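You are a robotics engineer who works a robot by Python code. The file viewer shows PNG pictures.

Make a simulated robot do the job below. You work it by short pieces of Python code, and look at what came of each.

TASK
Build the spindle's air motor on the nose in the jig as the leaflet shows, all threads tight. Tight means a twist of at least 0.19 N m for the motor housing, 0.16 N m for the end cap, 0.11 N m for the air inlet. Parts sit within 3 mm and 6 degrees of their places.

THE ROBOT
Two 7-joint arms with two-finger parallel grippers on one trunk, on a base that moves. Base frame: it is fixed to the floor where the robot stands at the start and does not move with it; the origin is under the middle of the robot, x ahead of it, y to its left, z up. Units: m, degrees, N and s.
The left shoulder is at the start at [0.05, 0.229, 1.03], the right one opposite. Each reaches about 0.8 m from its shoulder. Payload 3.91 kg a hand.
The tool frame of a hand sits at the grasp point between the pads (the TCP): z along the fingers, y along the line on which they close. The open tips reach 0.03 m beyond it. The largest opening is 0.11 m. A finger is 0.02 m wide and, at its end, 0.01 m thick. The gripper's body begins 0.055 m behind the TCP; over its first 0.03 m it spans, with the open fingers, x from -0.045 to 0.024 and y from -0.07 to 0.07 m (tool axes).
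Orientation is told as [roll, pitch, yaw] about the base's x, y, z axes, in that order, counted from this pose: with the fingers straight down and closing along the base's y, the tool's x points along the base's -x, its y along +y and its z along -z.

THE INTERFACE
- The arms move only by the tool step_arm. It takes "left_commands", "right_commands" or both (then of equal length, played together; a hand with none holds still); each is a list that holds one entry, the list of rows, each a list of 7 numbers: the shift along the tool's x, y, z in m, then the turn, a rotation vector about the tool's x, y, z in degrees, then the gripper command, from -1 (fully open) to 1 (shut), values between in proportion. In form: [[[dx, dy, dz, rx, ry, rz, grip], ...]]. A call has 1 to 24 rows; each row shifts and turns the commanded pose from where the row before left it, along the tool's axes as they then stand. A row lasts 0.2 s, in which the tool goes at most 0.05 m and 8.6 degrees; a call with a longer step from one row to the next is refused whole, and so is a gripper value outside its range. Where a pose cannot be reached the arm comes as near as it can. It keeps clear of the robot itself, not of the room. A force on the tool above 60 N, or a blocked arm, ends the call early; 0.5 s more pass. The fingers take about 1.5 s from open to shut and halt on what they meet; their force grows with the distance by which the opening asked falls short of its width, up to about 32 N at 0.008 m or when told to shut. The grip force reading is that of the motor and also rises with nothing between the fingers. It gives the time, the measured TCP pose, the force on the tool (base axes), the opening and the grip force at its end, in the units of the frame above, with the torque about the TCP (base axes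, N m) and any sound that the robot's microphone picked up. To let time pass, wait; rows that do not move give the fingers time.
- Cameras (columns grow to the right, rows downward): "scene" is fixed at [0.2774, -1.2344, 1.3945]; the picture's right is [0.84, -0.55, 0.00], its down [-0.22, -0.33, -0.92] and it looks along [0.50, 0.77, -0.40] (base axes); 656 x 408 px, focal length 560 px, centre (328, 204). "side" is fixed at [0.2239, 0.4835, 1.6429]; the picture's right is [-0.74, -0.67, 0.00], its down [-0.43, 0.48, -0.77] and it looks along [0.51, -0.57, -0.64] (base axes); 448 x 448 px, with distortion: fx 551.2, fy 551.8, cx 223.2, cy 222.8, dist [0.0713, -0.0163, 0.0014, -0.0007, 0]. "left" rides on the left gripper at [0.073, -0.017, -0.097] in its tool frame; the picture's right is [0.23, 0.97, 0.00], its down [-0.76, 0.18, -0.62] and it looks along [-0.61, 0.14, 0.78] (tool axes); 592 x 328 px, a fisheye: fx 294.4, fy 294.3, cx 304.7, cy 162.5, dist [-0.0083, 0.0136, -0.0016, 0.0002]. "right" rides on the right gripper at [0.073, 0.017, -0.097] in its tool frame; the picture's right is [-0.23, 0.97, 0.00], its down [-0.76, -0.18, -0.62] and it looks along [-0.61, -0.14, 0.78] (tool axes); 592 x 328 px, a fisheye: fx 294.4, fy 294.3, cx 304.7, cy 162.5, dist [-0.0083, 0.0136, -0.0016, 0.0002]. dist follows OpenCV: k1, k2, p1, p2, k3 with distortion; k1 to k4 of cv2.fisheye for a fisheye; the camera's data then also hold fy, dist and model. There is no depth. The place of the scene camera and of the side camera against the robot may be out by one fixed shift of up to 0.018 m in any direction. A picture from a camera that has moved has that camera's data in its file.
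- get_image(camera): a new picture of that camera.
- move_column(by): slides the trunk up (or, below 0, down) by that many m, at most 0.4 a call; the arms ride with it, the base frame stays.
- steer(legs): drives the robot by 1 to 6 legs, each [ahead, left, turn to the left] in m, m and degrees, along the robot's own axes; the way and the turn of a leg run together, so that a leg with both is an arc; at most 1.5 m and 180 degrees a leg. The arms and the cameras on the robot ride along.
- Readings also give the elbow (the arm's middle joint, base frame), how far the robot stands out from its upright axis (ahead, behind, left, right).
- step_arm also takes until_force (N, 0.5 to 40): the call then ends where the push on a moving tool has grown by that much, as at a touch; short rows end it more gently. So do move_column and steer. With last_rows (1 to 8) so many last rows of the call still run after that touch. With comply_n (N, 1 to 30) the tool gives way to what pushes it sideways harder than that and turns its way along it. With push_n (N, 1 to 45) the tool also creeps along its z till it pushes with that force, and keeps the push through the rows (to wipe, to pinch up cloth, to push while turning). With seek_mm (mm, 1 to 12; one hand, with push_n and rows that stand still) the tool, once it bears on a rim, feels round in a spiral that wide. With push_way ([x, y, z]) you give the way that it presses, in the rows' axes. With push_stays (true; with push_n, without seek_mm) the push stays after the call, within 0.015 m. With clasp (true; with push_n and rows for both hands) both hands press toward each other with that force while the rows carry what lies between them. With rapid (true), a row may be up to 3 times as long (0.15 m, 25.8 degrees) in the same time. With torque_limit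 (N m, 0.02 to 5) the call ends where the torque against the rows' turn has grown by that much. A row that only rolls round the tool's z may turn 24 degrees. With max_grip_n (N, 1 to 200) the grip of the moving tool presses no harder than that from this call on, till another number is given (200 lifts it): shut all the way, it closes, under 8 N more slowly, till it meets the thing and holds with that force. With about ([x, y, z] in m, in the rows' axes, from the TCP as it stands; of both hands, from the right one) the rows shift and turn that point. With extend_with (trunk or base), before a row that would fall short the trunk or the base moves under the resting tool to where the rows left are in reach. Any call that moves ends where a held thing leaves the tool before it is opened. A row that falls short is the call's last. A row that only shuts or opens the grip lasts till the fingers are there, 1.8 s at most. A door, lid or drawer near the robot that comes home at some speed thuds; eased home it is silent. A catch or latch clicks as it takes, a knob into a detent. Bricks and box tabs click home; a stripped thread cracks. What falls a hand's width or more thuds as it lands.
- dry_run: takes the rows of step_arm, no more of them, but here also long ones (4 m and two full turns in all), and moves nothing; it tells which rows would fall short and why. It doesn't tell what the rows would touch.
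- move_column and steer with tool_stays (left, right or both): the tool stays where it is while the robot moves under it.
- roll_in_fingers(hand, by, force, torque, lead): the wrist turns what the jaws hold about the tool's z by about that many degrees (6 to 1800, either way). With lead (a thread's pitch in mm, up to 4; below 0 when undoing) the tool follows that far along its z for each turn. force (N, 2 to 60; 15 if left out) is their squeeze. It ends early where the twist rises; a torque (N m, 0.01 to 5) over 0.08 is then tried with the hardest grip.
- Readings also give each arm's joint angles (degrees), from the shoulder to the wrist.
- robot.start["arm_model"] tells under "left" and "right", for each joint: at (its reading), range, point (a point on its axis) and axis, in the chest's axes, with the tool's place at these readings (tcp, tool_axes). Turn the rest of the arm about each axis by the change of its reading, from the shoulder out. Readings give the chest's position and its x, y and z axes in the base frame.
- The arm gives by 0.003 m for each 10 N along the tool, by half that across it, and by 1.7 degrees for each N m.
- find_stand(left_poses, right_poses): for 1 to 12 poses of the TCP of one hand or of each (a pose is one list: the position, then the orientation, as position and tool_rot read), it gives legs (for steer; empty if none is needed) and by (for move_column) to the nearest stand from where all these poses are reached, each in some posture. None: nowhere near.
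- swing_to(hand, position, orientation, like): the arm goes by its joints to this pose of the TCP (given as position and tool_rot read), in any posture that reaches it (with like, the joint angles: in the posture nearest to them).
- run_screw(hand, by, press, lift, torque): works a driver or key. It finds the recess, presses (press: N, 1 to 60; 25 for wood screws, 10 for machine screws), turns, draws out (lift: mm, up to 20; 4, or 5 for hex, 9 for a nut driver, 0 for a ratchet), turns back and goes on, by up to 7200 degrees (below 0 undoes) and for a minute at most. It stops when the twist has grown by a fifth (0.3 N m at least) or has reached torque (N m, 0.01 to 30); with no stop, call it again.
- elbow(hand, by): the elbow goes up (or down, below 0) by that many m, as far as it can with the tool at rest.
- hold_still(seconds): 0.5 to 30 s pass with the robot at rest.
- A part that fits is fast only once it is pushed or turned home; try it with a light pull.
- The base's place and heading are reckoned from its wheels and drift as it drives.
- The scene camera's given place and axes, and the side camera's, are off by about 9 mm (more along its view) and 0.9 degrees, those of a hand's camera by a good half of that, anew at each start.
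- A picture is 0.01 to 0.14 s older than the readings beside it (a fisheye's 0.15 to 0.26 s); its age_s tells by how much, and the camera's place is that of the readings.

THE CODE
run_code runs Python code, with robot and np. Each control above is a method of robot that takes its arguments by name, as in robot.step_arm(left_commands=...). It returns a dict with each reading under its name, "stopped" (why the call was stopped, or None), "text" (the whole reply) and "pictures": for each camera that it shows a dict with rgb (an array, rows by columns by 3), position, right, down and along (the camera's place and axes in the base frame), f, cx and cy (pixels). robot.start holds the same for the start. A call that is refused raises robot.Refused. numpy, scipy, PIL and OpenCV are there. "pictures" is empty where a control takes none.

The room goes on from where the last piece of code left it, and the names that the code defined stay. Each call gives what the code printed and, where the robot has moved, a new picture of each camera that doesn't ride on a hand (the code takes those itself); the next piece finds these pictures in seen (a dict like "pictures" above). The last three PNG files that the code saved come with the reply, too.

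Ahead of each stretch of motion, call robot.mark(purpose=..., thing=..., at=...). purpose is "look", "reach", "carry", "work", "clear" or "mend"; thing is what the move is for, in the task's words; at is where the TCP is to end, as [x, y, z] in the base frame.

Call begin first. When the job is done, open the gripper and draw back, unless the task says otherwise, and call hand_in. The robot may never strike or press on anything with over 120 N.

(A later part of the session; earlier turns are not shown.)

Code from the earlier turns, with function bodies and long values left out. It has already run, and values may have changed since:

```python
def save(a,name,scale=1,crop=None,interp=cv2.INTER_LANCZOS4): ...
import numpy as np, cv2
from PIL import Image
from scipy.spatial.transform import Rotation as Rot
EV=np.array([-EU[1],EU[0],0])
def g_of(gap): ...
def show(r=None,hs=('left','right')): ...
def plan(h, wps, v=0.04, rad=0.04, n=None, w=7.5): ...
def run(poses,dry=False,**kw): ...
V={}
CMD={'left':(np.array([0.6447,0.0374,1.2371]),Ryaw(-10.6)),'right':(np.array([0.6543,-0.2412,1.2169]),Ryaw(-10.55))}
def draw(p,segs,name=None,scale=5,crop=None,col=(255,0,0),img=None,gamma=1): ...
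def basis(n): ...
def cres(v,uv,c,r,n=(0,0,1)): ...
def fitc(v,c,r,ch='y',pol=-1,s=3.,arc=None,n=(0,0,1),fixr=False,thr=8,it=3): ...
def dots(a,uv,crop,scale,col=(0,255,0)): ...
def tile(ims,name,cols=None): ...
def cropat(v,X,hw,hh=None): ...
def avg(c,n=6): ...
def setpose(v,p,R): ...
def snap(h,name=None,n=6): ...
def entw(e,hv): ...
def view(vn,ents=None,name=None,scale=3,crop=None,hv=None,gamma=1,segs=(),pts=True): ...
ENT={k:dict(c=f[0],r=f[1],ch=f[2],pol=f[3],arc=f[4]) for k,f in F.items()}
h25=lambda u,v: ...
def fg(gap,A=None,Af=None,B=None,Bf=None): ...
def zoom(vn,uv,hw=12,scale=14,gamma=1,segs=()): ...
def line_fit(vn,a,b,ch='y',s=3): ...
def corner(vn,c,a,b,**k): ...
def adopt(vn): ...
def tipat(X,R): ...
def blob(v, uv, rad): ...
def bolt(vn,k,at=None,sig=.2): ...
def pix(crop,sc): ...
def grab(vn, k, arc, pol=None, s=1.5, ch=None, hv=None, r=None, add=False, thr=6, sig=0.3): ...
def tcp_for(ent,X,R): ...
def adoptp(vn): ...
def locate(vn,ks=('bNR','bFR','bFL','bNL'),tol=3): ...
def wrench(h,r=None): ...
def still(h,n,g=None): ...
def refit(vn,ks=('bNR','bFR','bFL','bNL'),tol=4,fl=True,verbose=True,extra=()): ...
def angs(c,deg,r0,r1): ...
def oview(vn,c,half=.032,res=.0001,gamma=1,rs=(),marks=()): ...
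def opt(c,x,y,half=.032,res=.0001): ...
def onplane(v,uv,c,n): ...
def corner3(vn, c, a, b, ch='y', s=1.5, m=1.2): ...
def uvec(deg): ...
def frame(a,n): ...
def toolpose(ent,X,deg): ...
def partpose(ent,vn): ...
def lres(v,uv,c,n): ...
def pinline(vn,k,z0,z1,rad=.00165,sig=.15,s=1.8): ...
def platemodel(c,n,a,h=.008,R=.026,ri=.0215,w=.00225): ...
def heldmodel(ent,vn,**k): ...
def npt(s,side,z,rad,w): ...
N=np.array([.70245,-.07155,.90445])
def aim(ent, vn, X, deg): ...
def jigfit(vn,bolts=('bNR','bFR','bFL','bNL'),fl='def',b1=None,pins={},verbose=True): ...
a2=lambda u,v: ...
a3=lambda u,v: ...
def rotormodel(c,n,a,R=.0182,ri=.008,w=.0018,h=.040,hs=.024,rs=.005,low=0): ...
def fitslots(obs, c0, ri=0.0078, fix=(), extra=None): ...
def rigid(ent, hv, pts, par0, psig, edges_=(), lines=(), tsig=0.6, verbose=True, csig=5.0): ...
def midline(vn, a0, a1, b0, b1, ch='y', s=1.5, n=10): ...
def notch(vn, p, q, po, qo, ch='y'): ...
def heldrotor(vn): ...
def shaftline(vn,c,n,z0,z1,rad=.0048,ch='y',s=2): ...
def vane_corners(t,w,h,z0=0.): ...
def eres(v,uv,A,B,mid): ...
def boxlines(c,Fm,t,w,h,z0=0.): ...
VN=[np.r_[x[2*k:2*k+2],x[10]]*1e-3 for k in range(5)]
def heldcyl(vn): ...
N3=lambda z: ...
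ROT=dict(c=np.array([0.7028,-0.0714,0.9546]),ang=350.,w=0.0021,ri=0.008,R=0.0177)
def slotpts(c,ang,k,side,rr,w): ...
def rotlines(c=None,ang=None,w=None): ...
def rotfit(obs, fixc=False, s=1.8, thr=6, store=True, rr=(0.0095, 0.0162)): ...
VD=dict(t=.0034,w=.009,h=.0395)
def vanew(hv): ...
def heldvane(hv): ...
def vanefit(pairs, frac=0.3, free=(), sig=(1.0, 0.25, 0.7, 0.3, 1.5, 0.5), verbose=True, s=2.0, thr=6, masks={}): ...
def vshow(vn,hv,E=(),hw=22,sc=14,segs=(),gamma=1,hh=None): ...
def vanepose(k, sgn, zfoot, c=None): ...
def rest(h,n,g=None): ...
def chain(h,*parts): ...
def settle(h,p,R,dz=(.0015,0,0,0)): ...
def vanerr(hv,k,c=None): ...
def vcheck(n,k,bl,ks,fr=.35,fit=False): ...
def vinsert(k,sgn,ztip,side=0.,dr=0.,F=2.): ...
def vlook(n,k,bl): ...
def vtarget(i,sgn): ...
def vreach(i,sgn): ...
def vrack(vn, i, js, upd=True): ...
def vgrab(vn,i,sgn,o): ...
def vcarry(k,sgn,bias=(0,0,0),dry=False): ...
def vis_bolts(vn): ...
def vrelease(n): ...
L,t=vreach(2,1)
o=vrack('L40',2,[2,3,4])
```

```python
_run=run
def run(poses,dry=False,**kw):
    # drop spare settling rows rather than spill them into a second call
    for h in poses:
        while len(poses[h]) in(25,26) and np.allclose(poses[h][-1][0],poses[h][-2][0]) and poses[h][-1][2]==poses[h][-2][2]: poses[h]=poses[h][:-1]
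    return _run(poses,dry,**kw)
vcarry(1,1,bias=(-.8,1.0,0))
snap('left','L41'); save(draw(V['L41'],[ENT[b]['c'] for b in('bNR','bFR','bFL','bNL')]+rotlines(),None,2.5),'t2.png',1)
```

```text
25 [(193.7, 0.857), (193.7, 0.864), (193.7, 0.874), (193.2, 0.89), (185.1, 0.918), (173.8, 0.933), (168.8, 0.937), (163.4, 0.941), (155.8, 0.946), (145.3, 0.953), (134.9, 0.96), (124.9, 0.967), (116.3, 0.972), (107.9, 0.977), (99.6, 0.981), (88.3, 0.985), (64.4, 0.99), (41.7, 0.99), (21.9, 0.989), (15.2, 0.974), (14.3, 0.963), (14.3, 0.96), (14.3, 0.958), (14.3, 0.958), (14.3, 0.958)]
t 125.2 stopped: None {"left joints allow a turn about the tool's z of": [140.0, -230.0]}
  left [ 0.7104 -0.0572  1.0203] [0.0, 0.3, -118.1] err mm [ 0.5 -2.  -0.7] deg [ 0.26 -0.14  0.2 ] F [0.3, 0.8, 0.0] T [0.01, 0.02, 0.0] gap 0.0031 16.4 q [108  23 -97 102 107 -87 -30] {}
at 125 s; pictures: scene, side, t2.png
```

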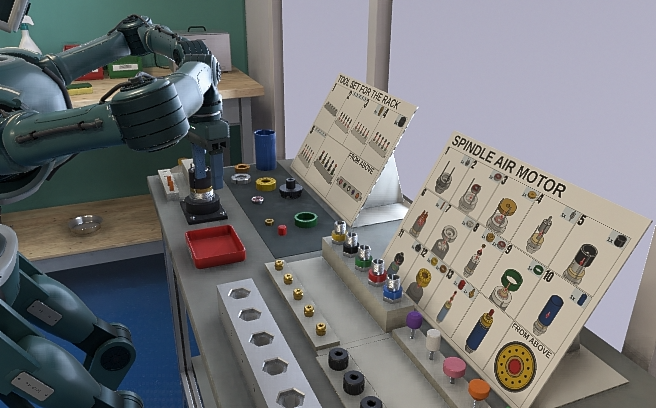

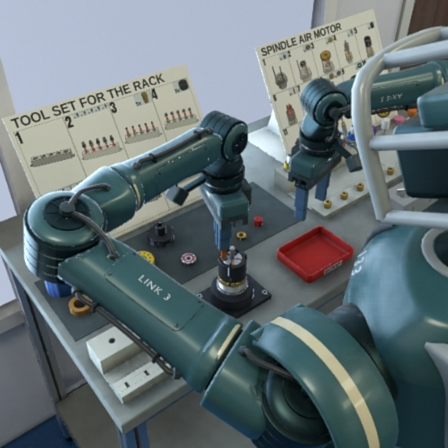

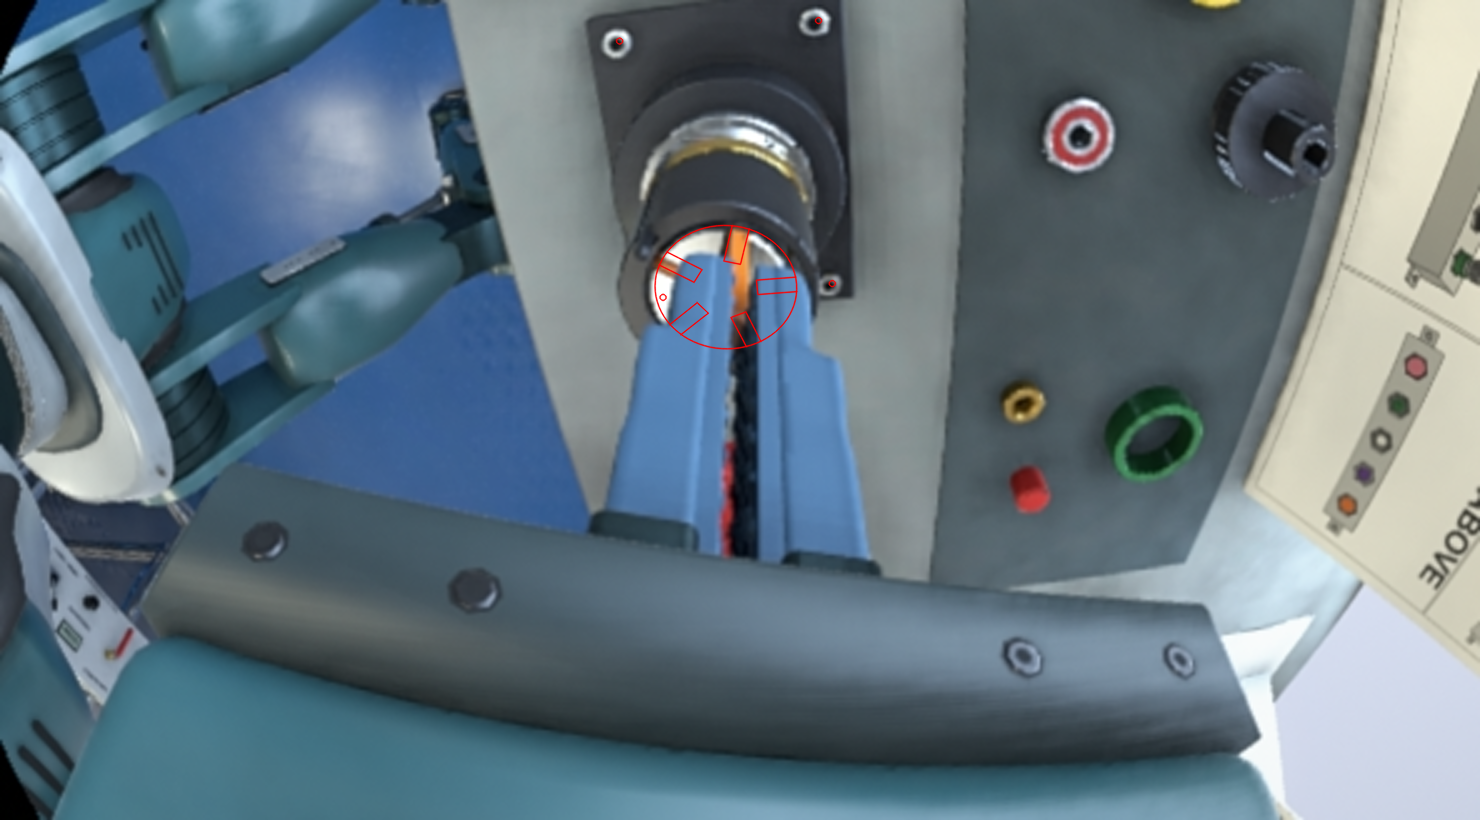

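```python
ROT['ang']=350.0
c,ang=vcheck(41,1,('bFR','bFL','bNL'),[0,4],fit=True,fr=.3); vanerr('L41',1)
```

```text
resid {}
  view L41 [1.09 0.55 0.12] [ 0.06 -0.12 -0.04] vs cmd [ 1.98 -0.57 -0.75] [ 0.31 -0.23  0.2 ]
resid {}
  view R41 [ 0.54 -0.19 -0.42] [-0.11 -0.04 -0.04] vs cmd [-1.35 -0.31  0.63] [ 0.05 -0.06 -0.34]
rotor [702.48 -71.42 954.6 ] ang 350.95 w 1.87 n 30 rms 0.08
vane top [-3.93  0.83 23.81] foot [-4.12  0.25 63.3 ] dx [-0.33  0.58  0.31  0.84  0.28  0.17] sd [0.5  0.2  0.67 0.41 0.82 0.4 ] res [('L41', 0.39), ('L41', -0.03), ('L41', 0.13), ('R41', 0.2), ('R41', 0.08)]
foot: r 14.50 side -1.26 above 2.32 mm; yaw err 0.07; lean out -0.10 side -0.78 deg
foot: r 14.33 side -0.99 above 2.32 mm; yaw err 0.07; lean out -0.10 side -0.78 deg
at 125 s; pictures: t1.png
```

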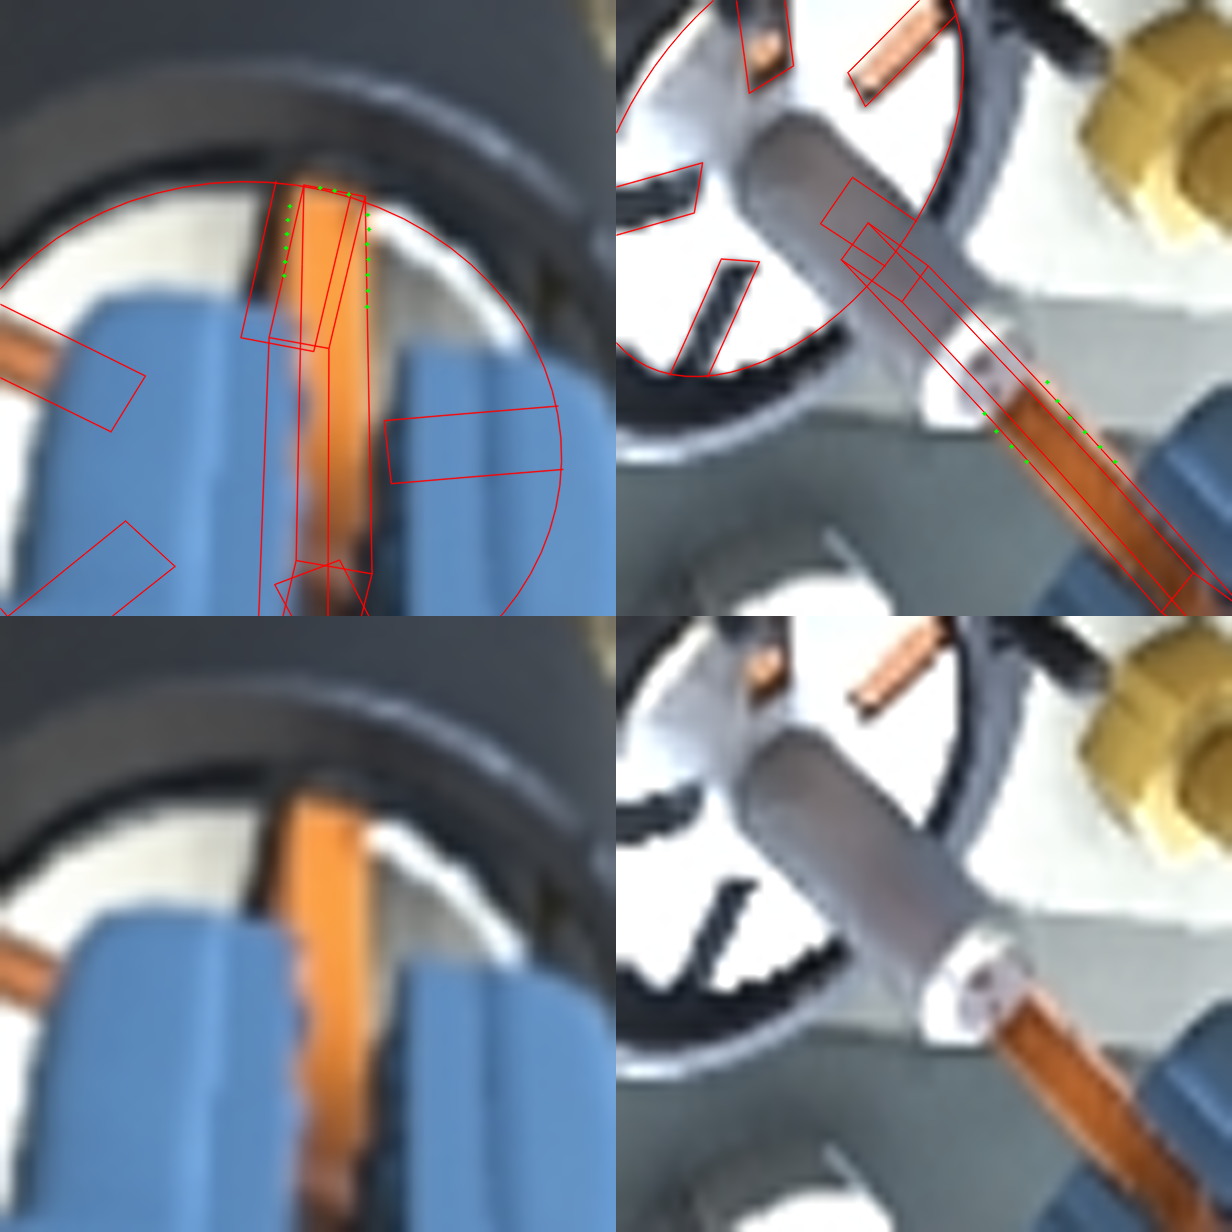

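```python
ROT['c']=np.array([0.7026,-0.0714,0.9546]); ROT['ang']=350.6
def vflat():
    # between flat pads the vane cannot lean or turn sideways
    e=ENT['hv']; e['c']=np.array([e['c'][0],.00028,e['c'][2]]); n=np.array([e['n'][0],0,e['n'][2]]); e['n']=n/np.linalg.norm(n); e['a']=np.array([-e['n'][2],0,e['n'][0]])
vflat(); vanerr('L41',1)
adopt('L41'); pv,Rv=vanepose(1,1,0.9560); print((pv-CMD['left'][0])*1e3)
r=run({'left':settle('left',pv,Rv,(.0004,0,0))}); show(hs=['left'])
c,ang=vcheck(42,1,('bFR','bFL','bNL'),[0,4],fr=.3)
```

```text
foot: r 14.41 side -1.34 above 2.32 mm; yaw err -0.70; lean out -0.10 side 0.06 deg
[-1.5453 -0.1043 -0.9213]
t 125.9 stopped: None {"left joints allow a turn about the tool's z of": [140.0, -230.0]}
  left [ 0.709  -0.0573  1.0192] [0.0, 0.2, -117.6] err mm [-1.3 -1.4 -0.1] deg [-0.07  0.04 -0.2 ] F [0.6, 0.3, -0.2] T [-0.01, 0.0, -0.03] gap 0.0031 15.9 q [109  23 -97 103 107 -87 -29] {}
resid {}
  view L42 [ 1.36  0.97 -0.54] [ 0.12 -0.15 -0.02] vs cmd [-0.05 -0.06  0.17] [ 0.06 -0.03 -0.18]
resid {}
  view R42 [ 0.55 -0.23 -0.31] [-0.12 -0.05 -0.03] vs cmd [-1.33 -0.35  0.74] [ 0.05 -0.08 -0.33]
rotor [702.36 -71.45 954.6 ] ang 351.35 w 1.93 n 30 rms 0.03
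vane top [-3.86  0.57 23.85] foot [-4.12  0.32 63.34] dx [0.07 0.29 0.04 0.36 0.1  0.09] sd [0.47 0.19 0.58 0.35 0.76 0.38] res [('L42', 0.21), ('L42', -0.02), ('L42', 0.12), ('R42', 0.2), ('R42', 0.03)]
foot: r 13.65 side -0.21 above 1.53 mm; yaw err -0.09; lean out 0.03 side -0.36 deg
foot: r 13.50 side 0.03 above 1.56 mm; yaw err -0.18; lean out -0.07 side 0.00 deg
at 126 s; pictures: scene, side, t1.png
```

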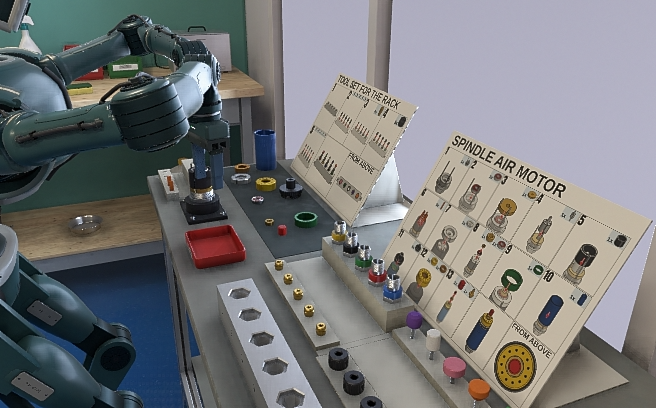

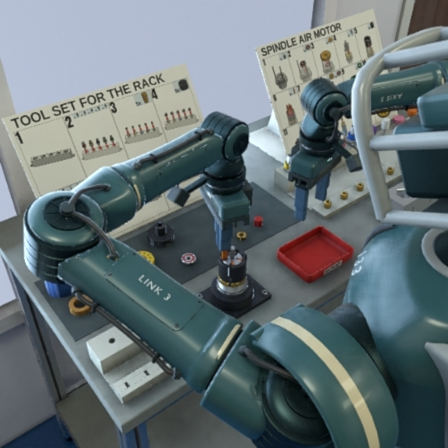

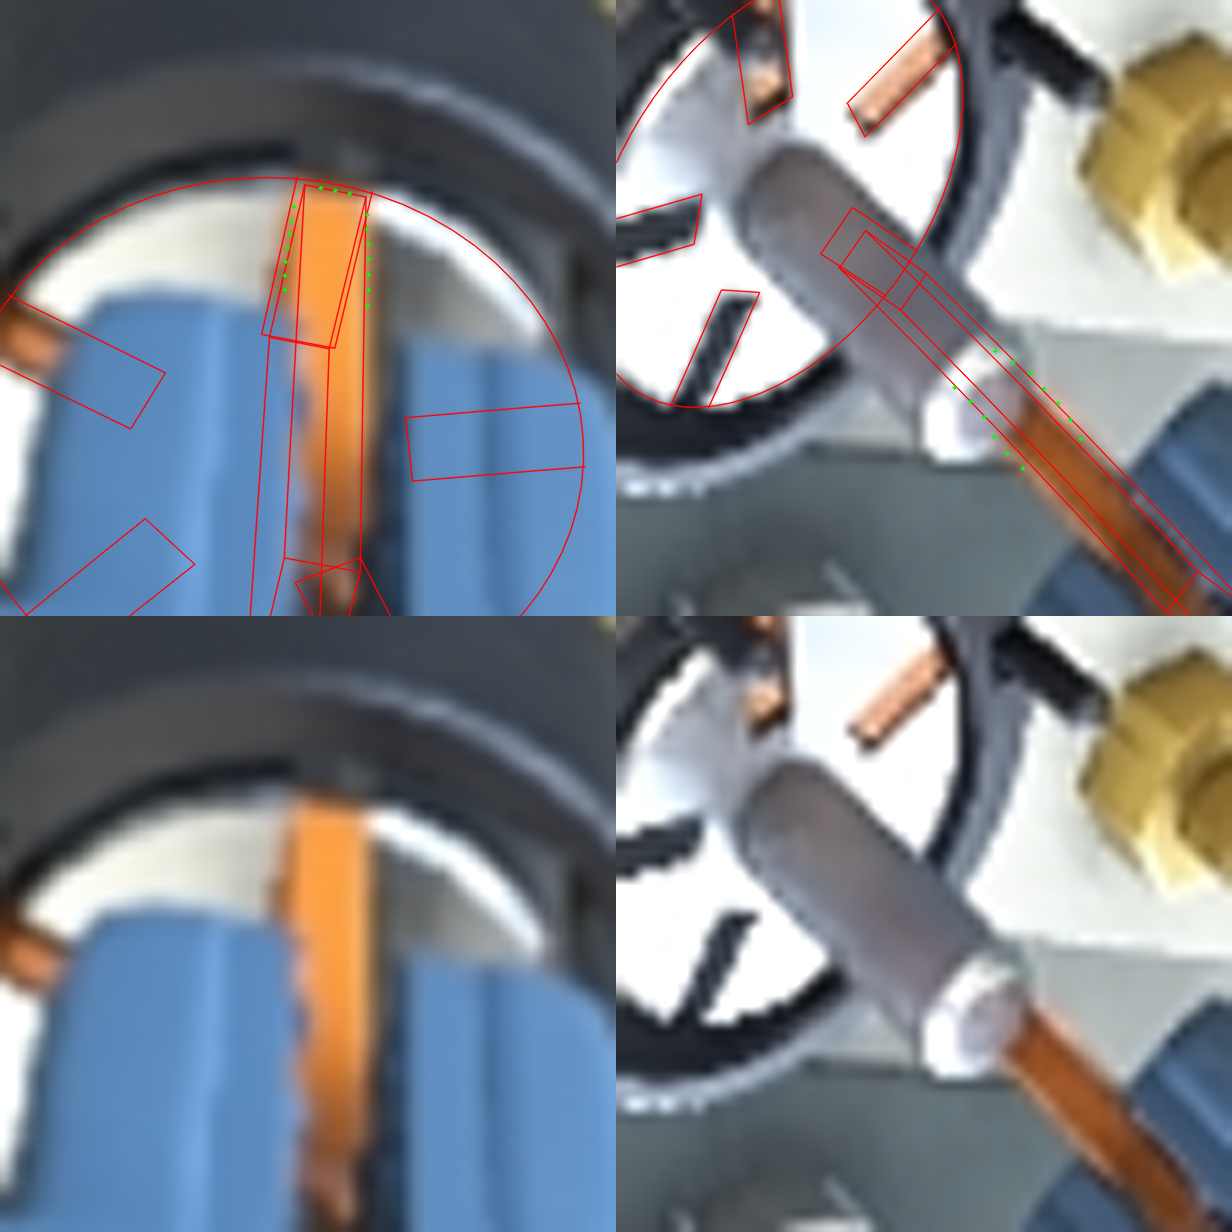

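```python
adopt('L42'); r=vinsert(1,1,0.9655,dr=-.0001,side=.0001); show(hs=['left'])
vlook(43,1,('bFR','bFL','bNL'))
if not r['stopped']:
    Image.open('t1.png').save('t2.png'); save(np.array(Image.open('t2.png')),'t2.png',1)
    if abs(r['left_ft_force'][2])<2: vrelease(44)
```

```text
t 127.9 stopped: None {"left joints allow a turn about the tool's z of": [140.0, -230.0]}
  left [ 0.709  -0.0569  0.9989] [0.0, 0.3, -117.1] err mm [-1.2 -1.   0.4] deg [ 0.02 -0.01  0.3 ] F [-0.2, 0.2, 0.0] T [0.01, -0.03, 0.05] gap 0.0031 16.4 q [106  23 -98 104 104 -85 -28] {}
resid {}
  view L43 [1.24 0.27 0.32] [-0.   -0.12  0.03] vs cmd [0.12 0.09 0.52] [ 0.04 -0.09  0.34]
resid {}
  view R43 [ 0.56 -0.23 -0.31] [-0.12 -0.05 -0.03] vs cmd [-1.33 -0.35  0.74] [ 0.05 -0.08 -0.33]
foot: r 13.63 side -0.05 above -18.91 mm; yaw err 0.34; lean out -0.08 side 0.06 deg
t 128.7 stopped: None {"left joints allow a turn about the tool's z of": [140.0, -230.0]}
  left [ 0.7091 -0.0568  0.9989] [-0.1, -0.1, -117.2] err mm [-1.1 -0.9  0.4] deg [-0.29  0.26  0.2 ] F [0.5, 0.1, -0.2] T [0.05, 0.05, 0.01] gap 0.0149 0.1 q [106  24 -98 104 104 -85 -28] {'left_mean force': [-0.05, 0.12, 0.0]}
at 129 s; pictures: scene, side, t2.png, t1.png
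```

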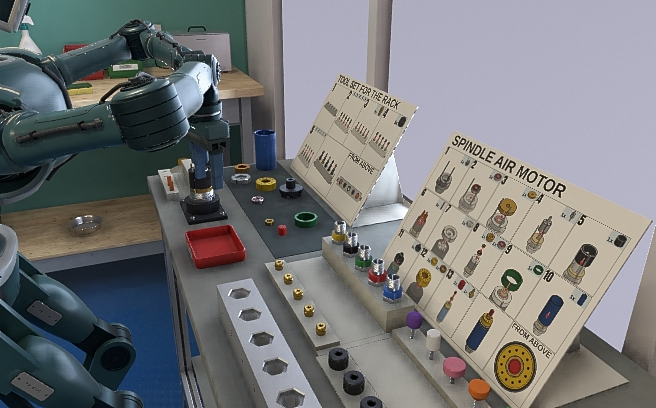

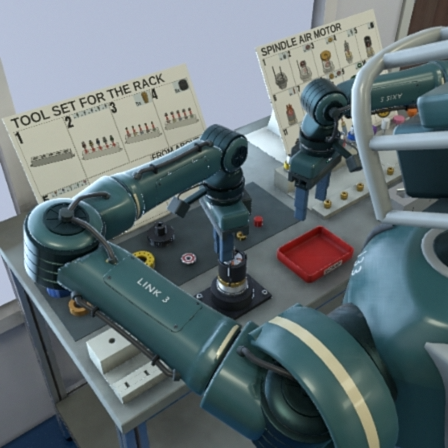

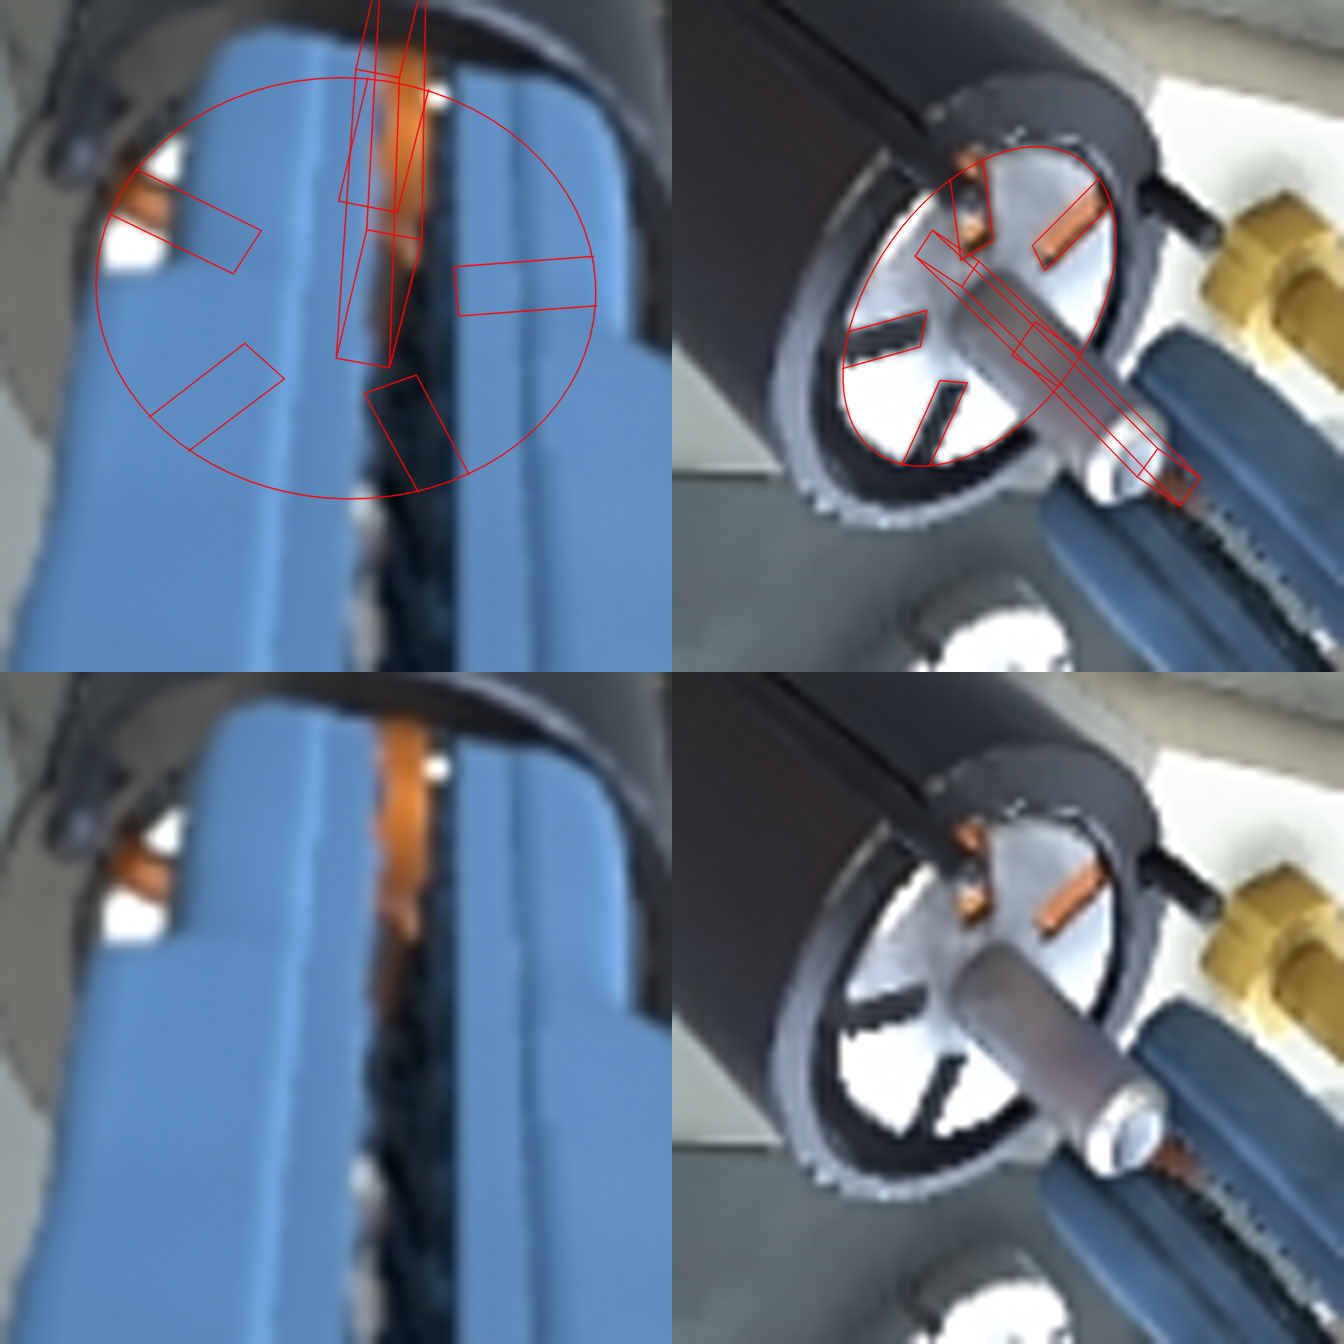

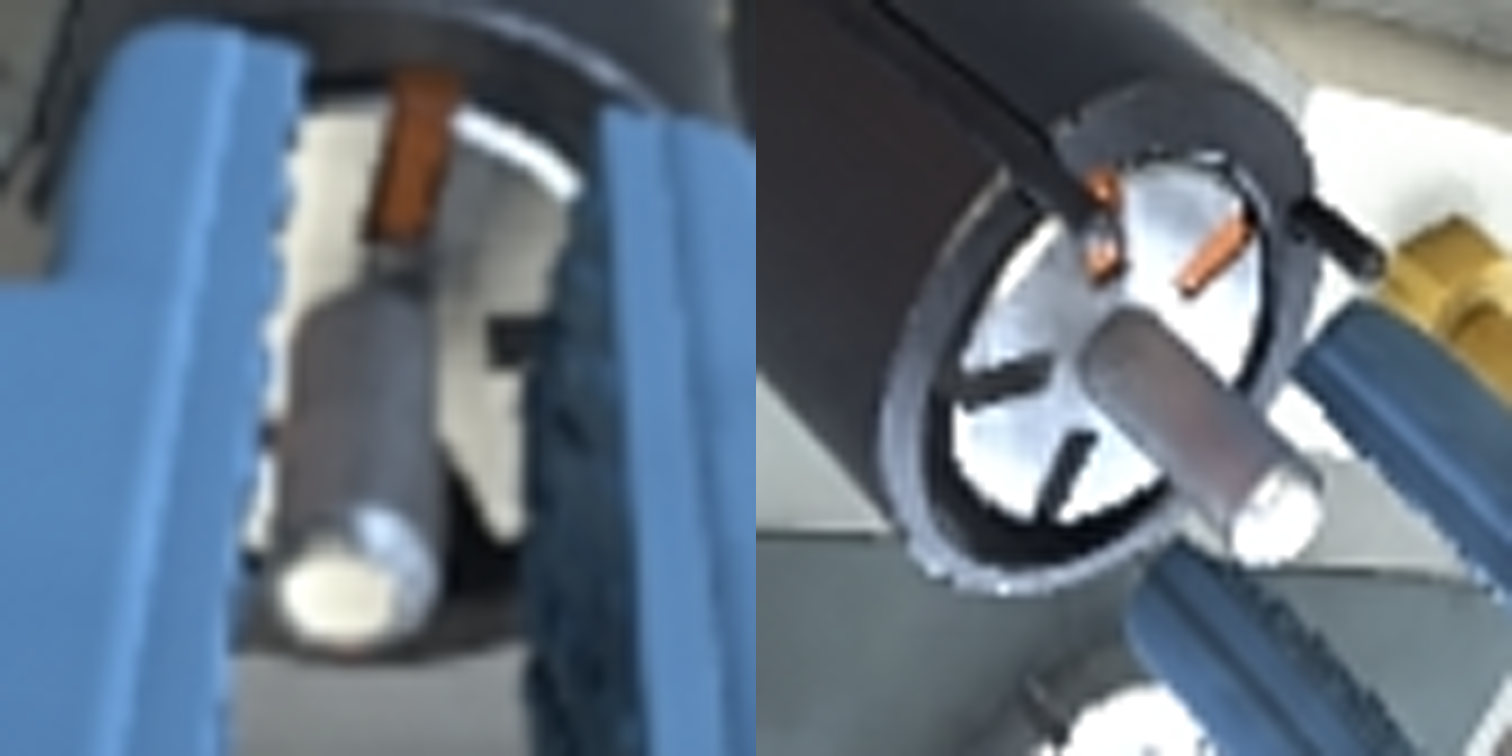

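```python
adopt('L43'); L,t=vreach(3,-1); print(len(L))
robot.mark(purpose='reach',thing='vane',at=[float(x) for x in t])
r=run({'left':L}); show(hs=['left']); snap('left','L45'); snap('right','R45')
o=vrack('L45',3,[3,4])
jigfit('R45',('bNR','bFR','bNL'),None,None,{}); c,ang,w,Er=rotfit({'R45':[0,4]},store=False)
save(draw(V['R45'],[],None,10,cropat(V['R45'],ROT['c'],42)),'t2.png',1)
if np.linalg.norm(o[3][0]-VN[3])<.0015:
    ok=vgrab('L45',3,-1,o); print(ok)
    if ok: vcarry(4,-1,dry=True)
```

```text
22
t 133.2 stopped: None {"left joints allow a turn about the tool's z of": [240.0, -100.0]}
  left [0.6758 0.0829 0.9154] [-0.5, 0.4, -10.1] err mm [-2.1 -2.1 -0.4] deg [-0.42  0.48  0.  ] F [0.2, 0.4, -0.1] T [0.0, 0.04, 0.0] gap 0.0149 0.1 q [ 110   48 -118  127   94  -72   75] {}
 vane 3 seen off by [ 0.02 -1.69  0.  ] in tool [ 2.03  0.41 23.13] 4
 vane 4 seen off by [-0.01 -1.48  0.  ] in tool [  2.01 -35.45  23.42] 4
resid {}
  view R45 [ 0.62 -0.29 -0.18] [-0.1  -0.08 -0.04] vs cmd [-1.21 -0.4   0.97] [ 0.07 -0.11 -0.33]
rotor [702.68 -71.17 954.6 ] ang 350.88 w 1.88 n 30 rms 0.09
at 133 s; pictures: scene, side, t1.png, t2.png
```

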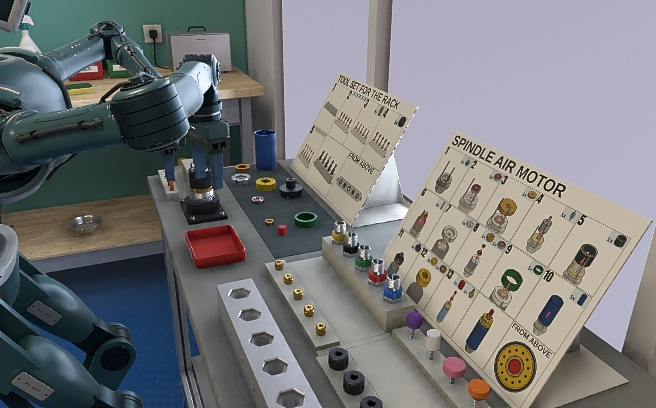

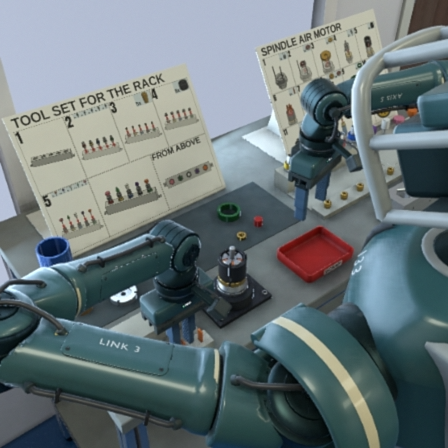

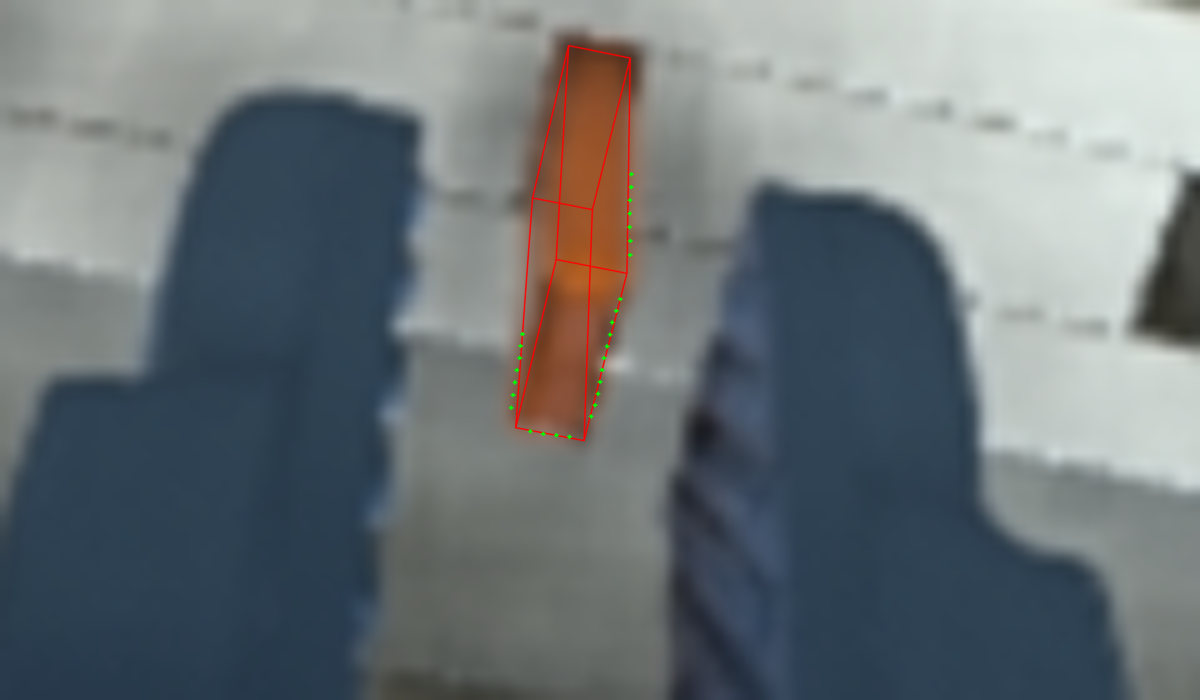

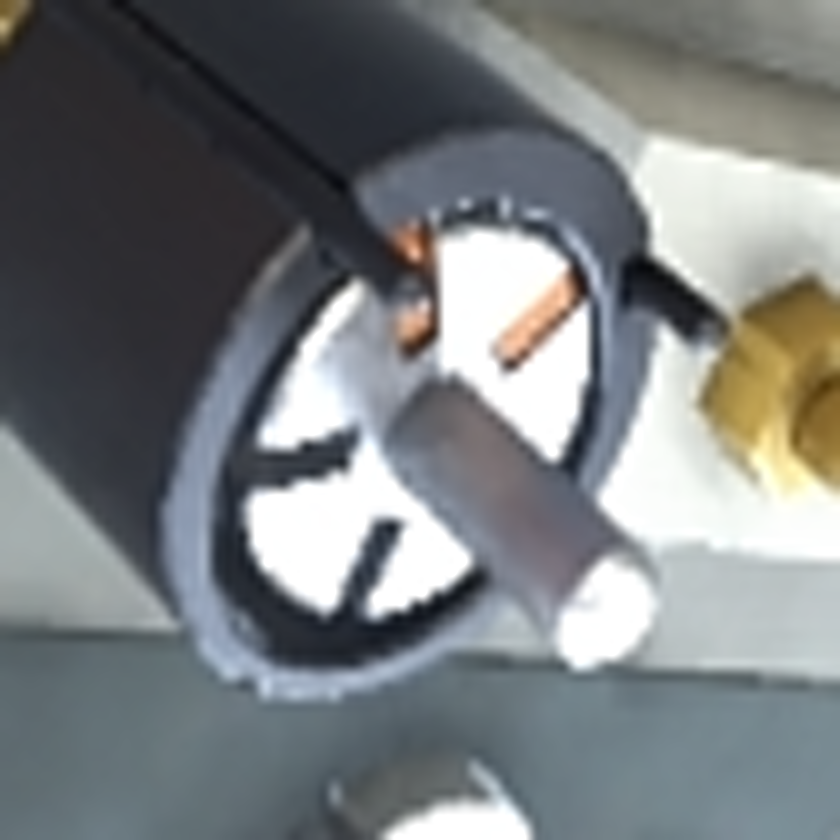

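```python
v=V['L45']; setpose(v,v['tp']+[0,.0016,0],v['tR']); o=vrack('L45',3,[3,4])
ok=vgrab('L45',3,-1,o); print(ok)
ROT['ang']=350.8; RV=.0134
if ok:
    vcarry(4,-1,dry=True)
```

```text
vane 3 seen off by [ 0.02 -0.09  0.  ] in tool [ 2.02  0.41 23.13] 4
 vane 4 seen off by [-0.01  0.12  0.  ] in tool [  2.01 -35.45  23.42] 4
t 135.1 stopped: None {"left joints allow a turn about the tool's z of": [240.0, -100.0]}
  left [0.6772 0.0845 0.9154] [0.1, 0.1, -10.0] err mm [-0.7 -0.1 -0.4] deg [0.12 0.08 0.1 ] F [-0.5, -0.3, 0.4] T [-0.01, 0.03, 0.02] gap 0.0033 16.4 q [ 110   48 -118  127   94  -72   76] {'left_mean force': [0.23, 0.2, -0.1]}
True
21 [(159.5, 0.857), (159.5, 0.864), (159.5, 0.874), (159.4, 0.889), (152.9, 0.916), (140.7, 0.933), (133.6, 0.94), (123.2, 0.948), (107.7, 0.959), (93.2, 0.969), (80.2, 0.976), (67.3, 0.983), (43.8, 0.989), (17.2, 0.99), (10.1, 0.989), (14.1, 0.974), (13.3, 0.963), (13.3, 0.96), (13.3, 0.958), (13.3, 0.958), (13.3, 0.958)]
every row is in reach
at 135 s; pictures: scene, side, t1.png
```

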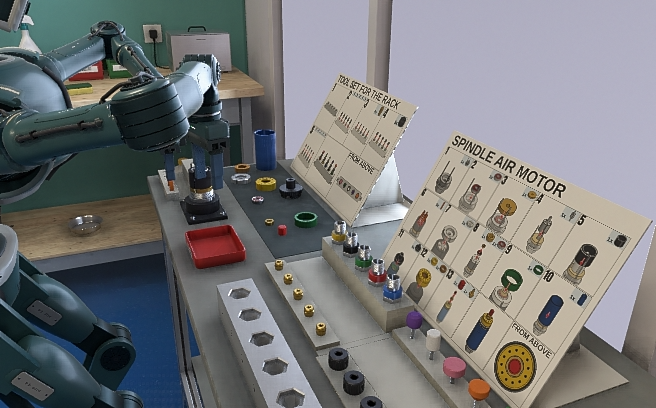

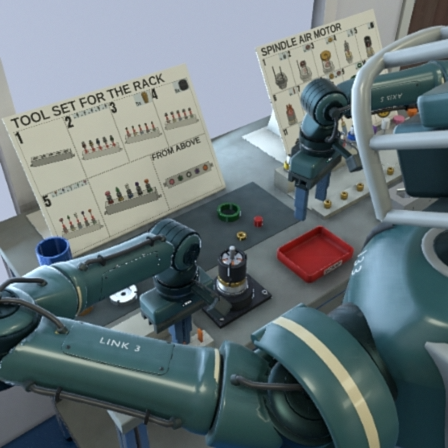

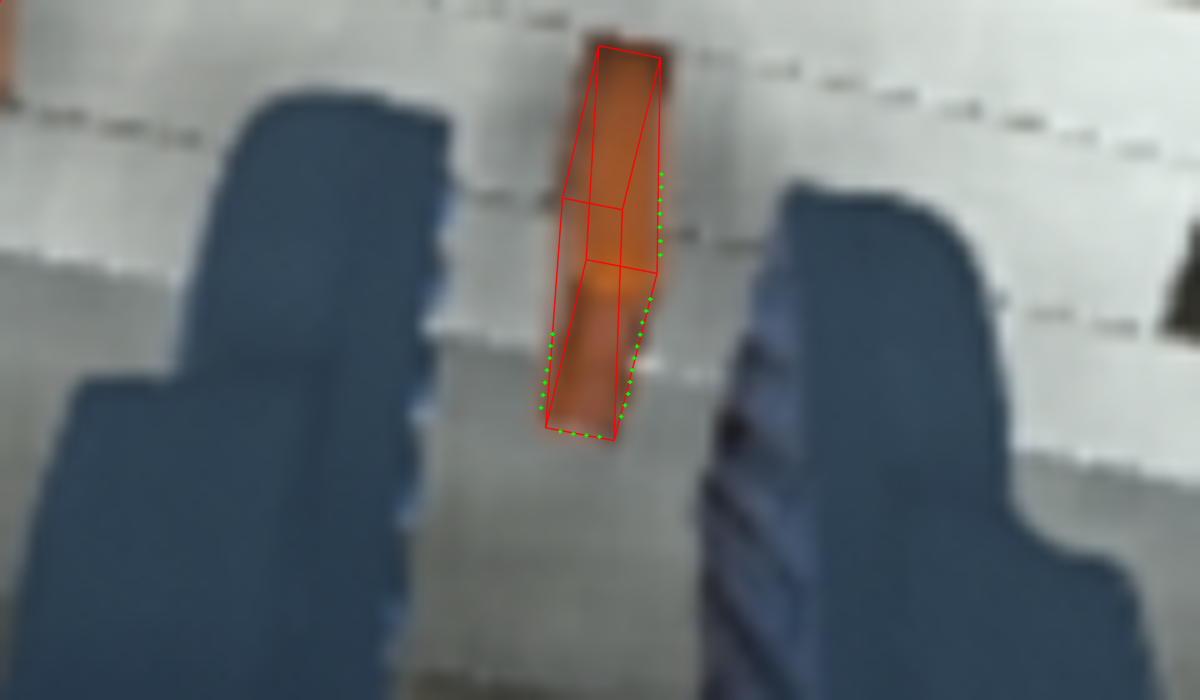

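```python
def vcarry2(k,sgn,bias=(0,0,0),zf=.9580):
    pv,Rv=vanepose(k,sgn,zf); pv=pv+np.array(bias)*1e-3; ou=uvec(ROT['ang']+72*k); p=CMD['left'][0]; zt=1.052
    Rm=lambda f:Rot.from_matrix([CMD['left'][1],Rv]).mean([1-f,f]).as_matrix()
    L=[(p+[0,0,z],CMD['left'][1],1.) for z in(.004,.011,.021)]
    top=np.r_[(pv+.002*ou)[:2],zt-.002]
    L=chain('left',lambda:L,lambda:plan('left',[(p+[0,0,.07],Rm(.12),None),(np.r_[(pv+.07*EV)[:2],zt+.004],Rm(.7),None),(top,Rv,None)],v=.03,rad=[.04,.04]))
    L+=[(pv+f*.002*ou+[0,0,z],Rv,1.) for f,z in((.8,.018),(.3,.007),(0,.002),(0,0),(0,0),(0,0))]
    print(len(L),[(round(float(np.linalg.norm(b[:2]-N[:2])*1e3),1),round(float(b[2]),3)) for b in [p_+R@(ENT['hv']['c']-ENT['hv']['n']*VD['h']) for p_,R,g_ in L]])
    robot.mark(purpose='carry',thing='vane',at=[float(x) for x in pv])
    r=run({'left':L}); show(hs=['left'])
vcarry2(4,-1,bias=(-1.2,0.4,0))
snap('left','L46'); save(draw(V['L46'],[ENT[b]['c'] for b in('bNR','bFR','bFL','bNL')]+rotlines(),None,2.5),'t2.png',1)
```

```text
22 [(159.5, 0.857), (159.5, 0.864), (159.5, 0.874), (159.4, 0.889), (152.7, 0.916), (140.3, 0.933), (133.0, 0.94), (121.9, 0.948), (105.6, 0.959), (89.6, 0.97), (77.6, 0.977), (66.0, 0.983), (41.9, 0.989), (15.2, 0.989), (5.8, 0.988), (14.7, 0.987), (14.3, 0.976), (13.3, 0.965), (12.7, 0.96), (12.7, 0.958), (12.7, 0.958), (12.7, 0.958)]
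t 139.6 stopped: None {"left joints allow a turn about the tool's z of": [180.0, -200.0]}
  left [ 0.7029 -0.0893  1.02  ] [0.4, 0.4, -81.5] err mm [-0.9 -1.5 -1. ] deg [ 0.46 -0.34 -0.3 ] F [-0.4, -0.3, -0.8] T [0.02, 0.01, 0.01] gap 0.0033 15.9 q [ 111   17 -100   99  109  -84    8] {'left_mean force': [0.18, 0.0, -0.57]}
at 140 s; pictures: scene, side, t2.png
```

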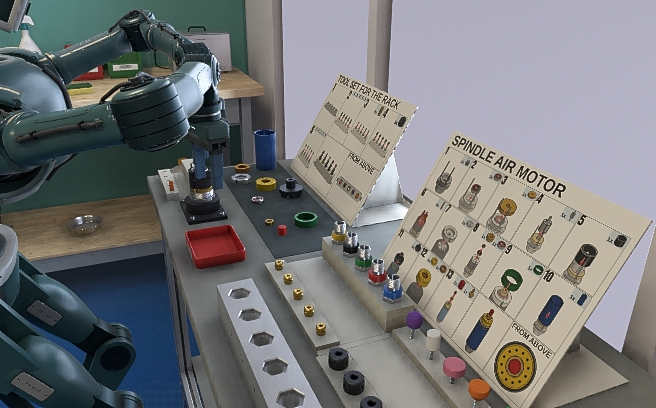

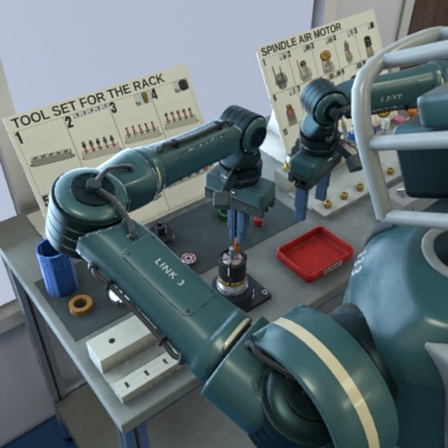

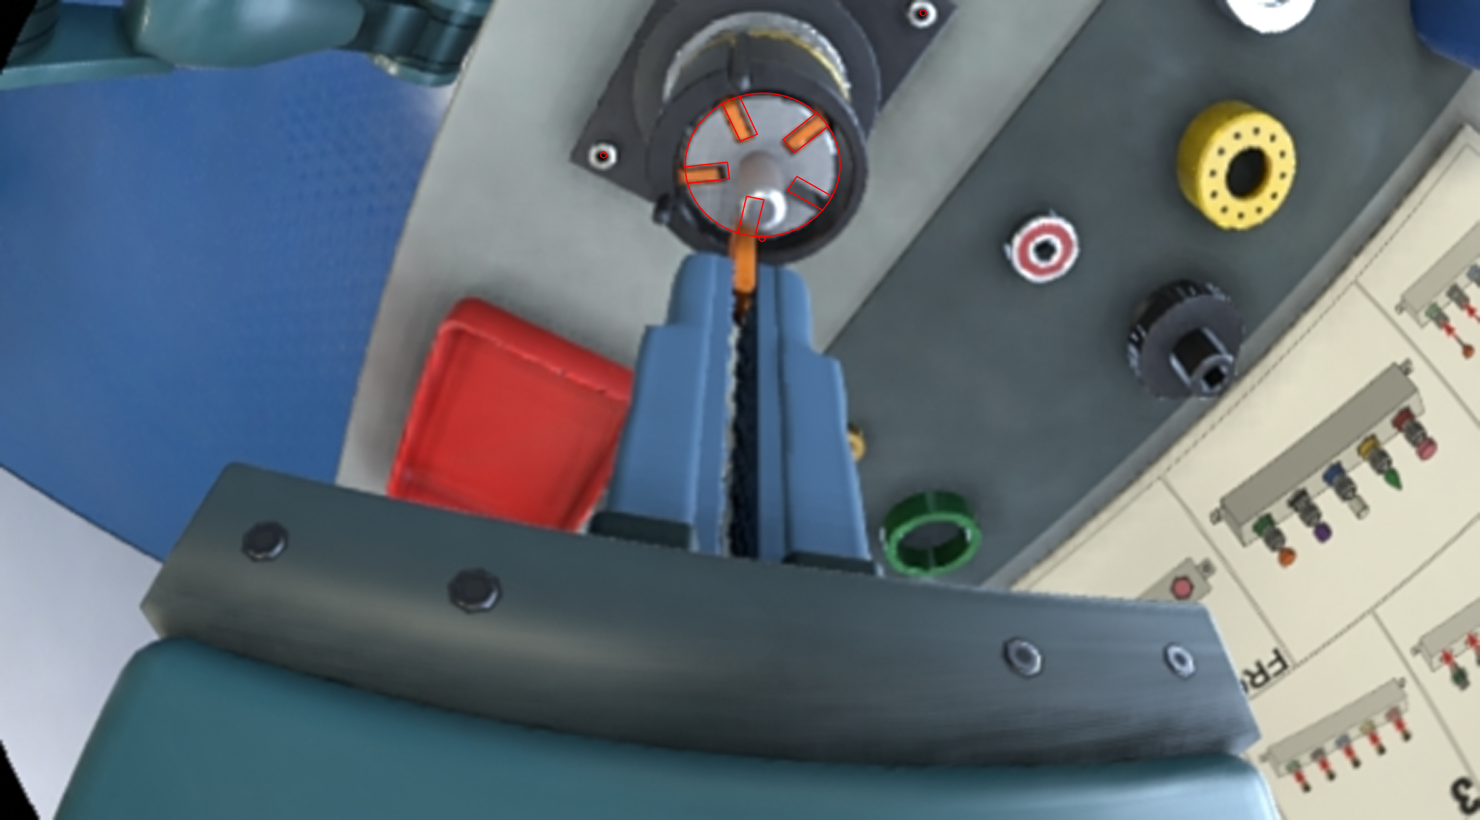

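```python
exec(open('lib9.py').read().split('def rotfit')[1].join(['def rotfit','']).replace("nr,'y',1","nr,'b',1"))
c,ang=vcheck(46,4,('bNR','bFL'),[0,2],fit=True,fr=.3); vanerr('L46',4); vflat(); vanerr('L46',4)
cL,angL,w,Er=rotfit({'L46':[0,1,2,3]},store=False); vanerr('L46',4,cL)
print(fitc(V['L46'],ROT['c'],.018,'b',-1,2.)[:2])
cr=cropat(V['L46'],ROT['c']-[0,.005,0],50); a=draw(V['L46'],rotlines(cL,angL)+heldvane('L46'),None,10,cr)
for e in Er: dots(a,e[3],cr,10)
save(a,'t2.png',1)
```

```text
resid {}
  view L46 [ 0.2   0.55 -0.28] [ 0.07 -0.03 -0.03] vs cmd [-0.56 -0.5  -1.28] [ 0.51 -0.3  -0.22]
resid {}
  view R46 [ 0.5  -0.33 -0.35] [-0.11 -0.05 -0.04] vs cmd [-1.44 -0.4   0.6 ] [ 0.06 -0.07 -0.34]
rotor [702.94 -71.   954.6 ] ang 350.35 w 2.22 n 20 rms 0.02
vane top [ 2.78  1.34 21.56] foot [ 2.59 -0.24 61.03] dx [-0.82  1.09 -1.94  2.3   0.28  0.03] sd [0.45 0.4  0.12 0.65 0.77 0.37] res [('L46', 0.01), ('L46', 0.24), ('L46', 0.24), ('R46', 0.48), ('R46', -0.03), ('R46', -0.04), ('R46', 0.25)]
foot: r 14.10 side -2.23 above 4.11 mm; yaw err -0.18; lean out 0.19 side 1.92 deg
foot: r 13.75 side -1.83 above 4.11 mm; yaw err -0.18; lean out 0.19 side 1.92 deg
foot: r 13.76 side -1.31 above 4.08 mm; yaw err -0.22; lean out 0.18 side -0.37 deg
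rotor [702.37 -71.61 954.6 ] ang 350.11 w 2.26 n 57 rms 0.09
foot: r 13.58 side -1.05 above 4.08 mm; yaw err -0.22; lean out 0.18 side -0.37 deg
(array([ 0.7024, -0.0711,  0.9546]), np.float64(0.017830237194430252))
at 140 s; pictures: t1.png, t2.png
```

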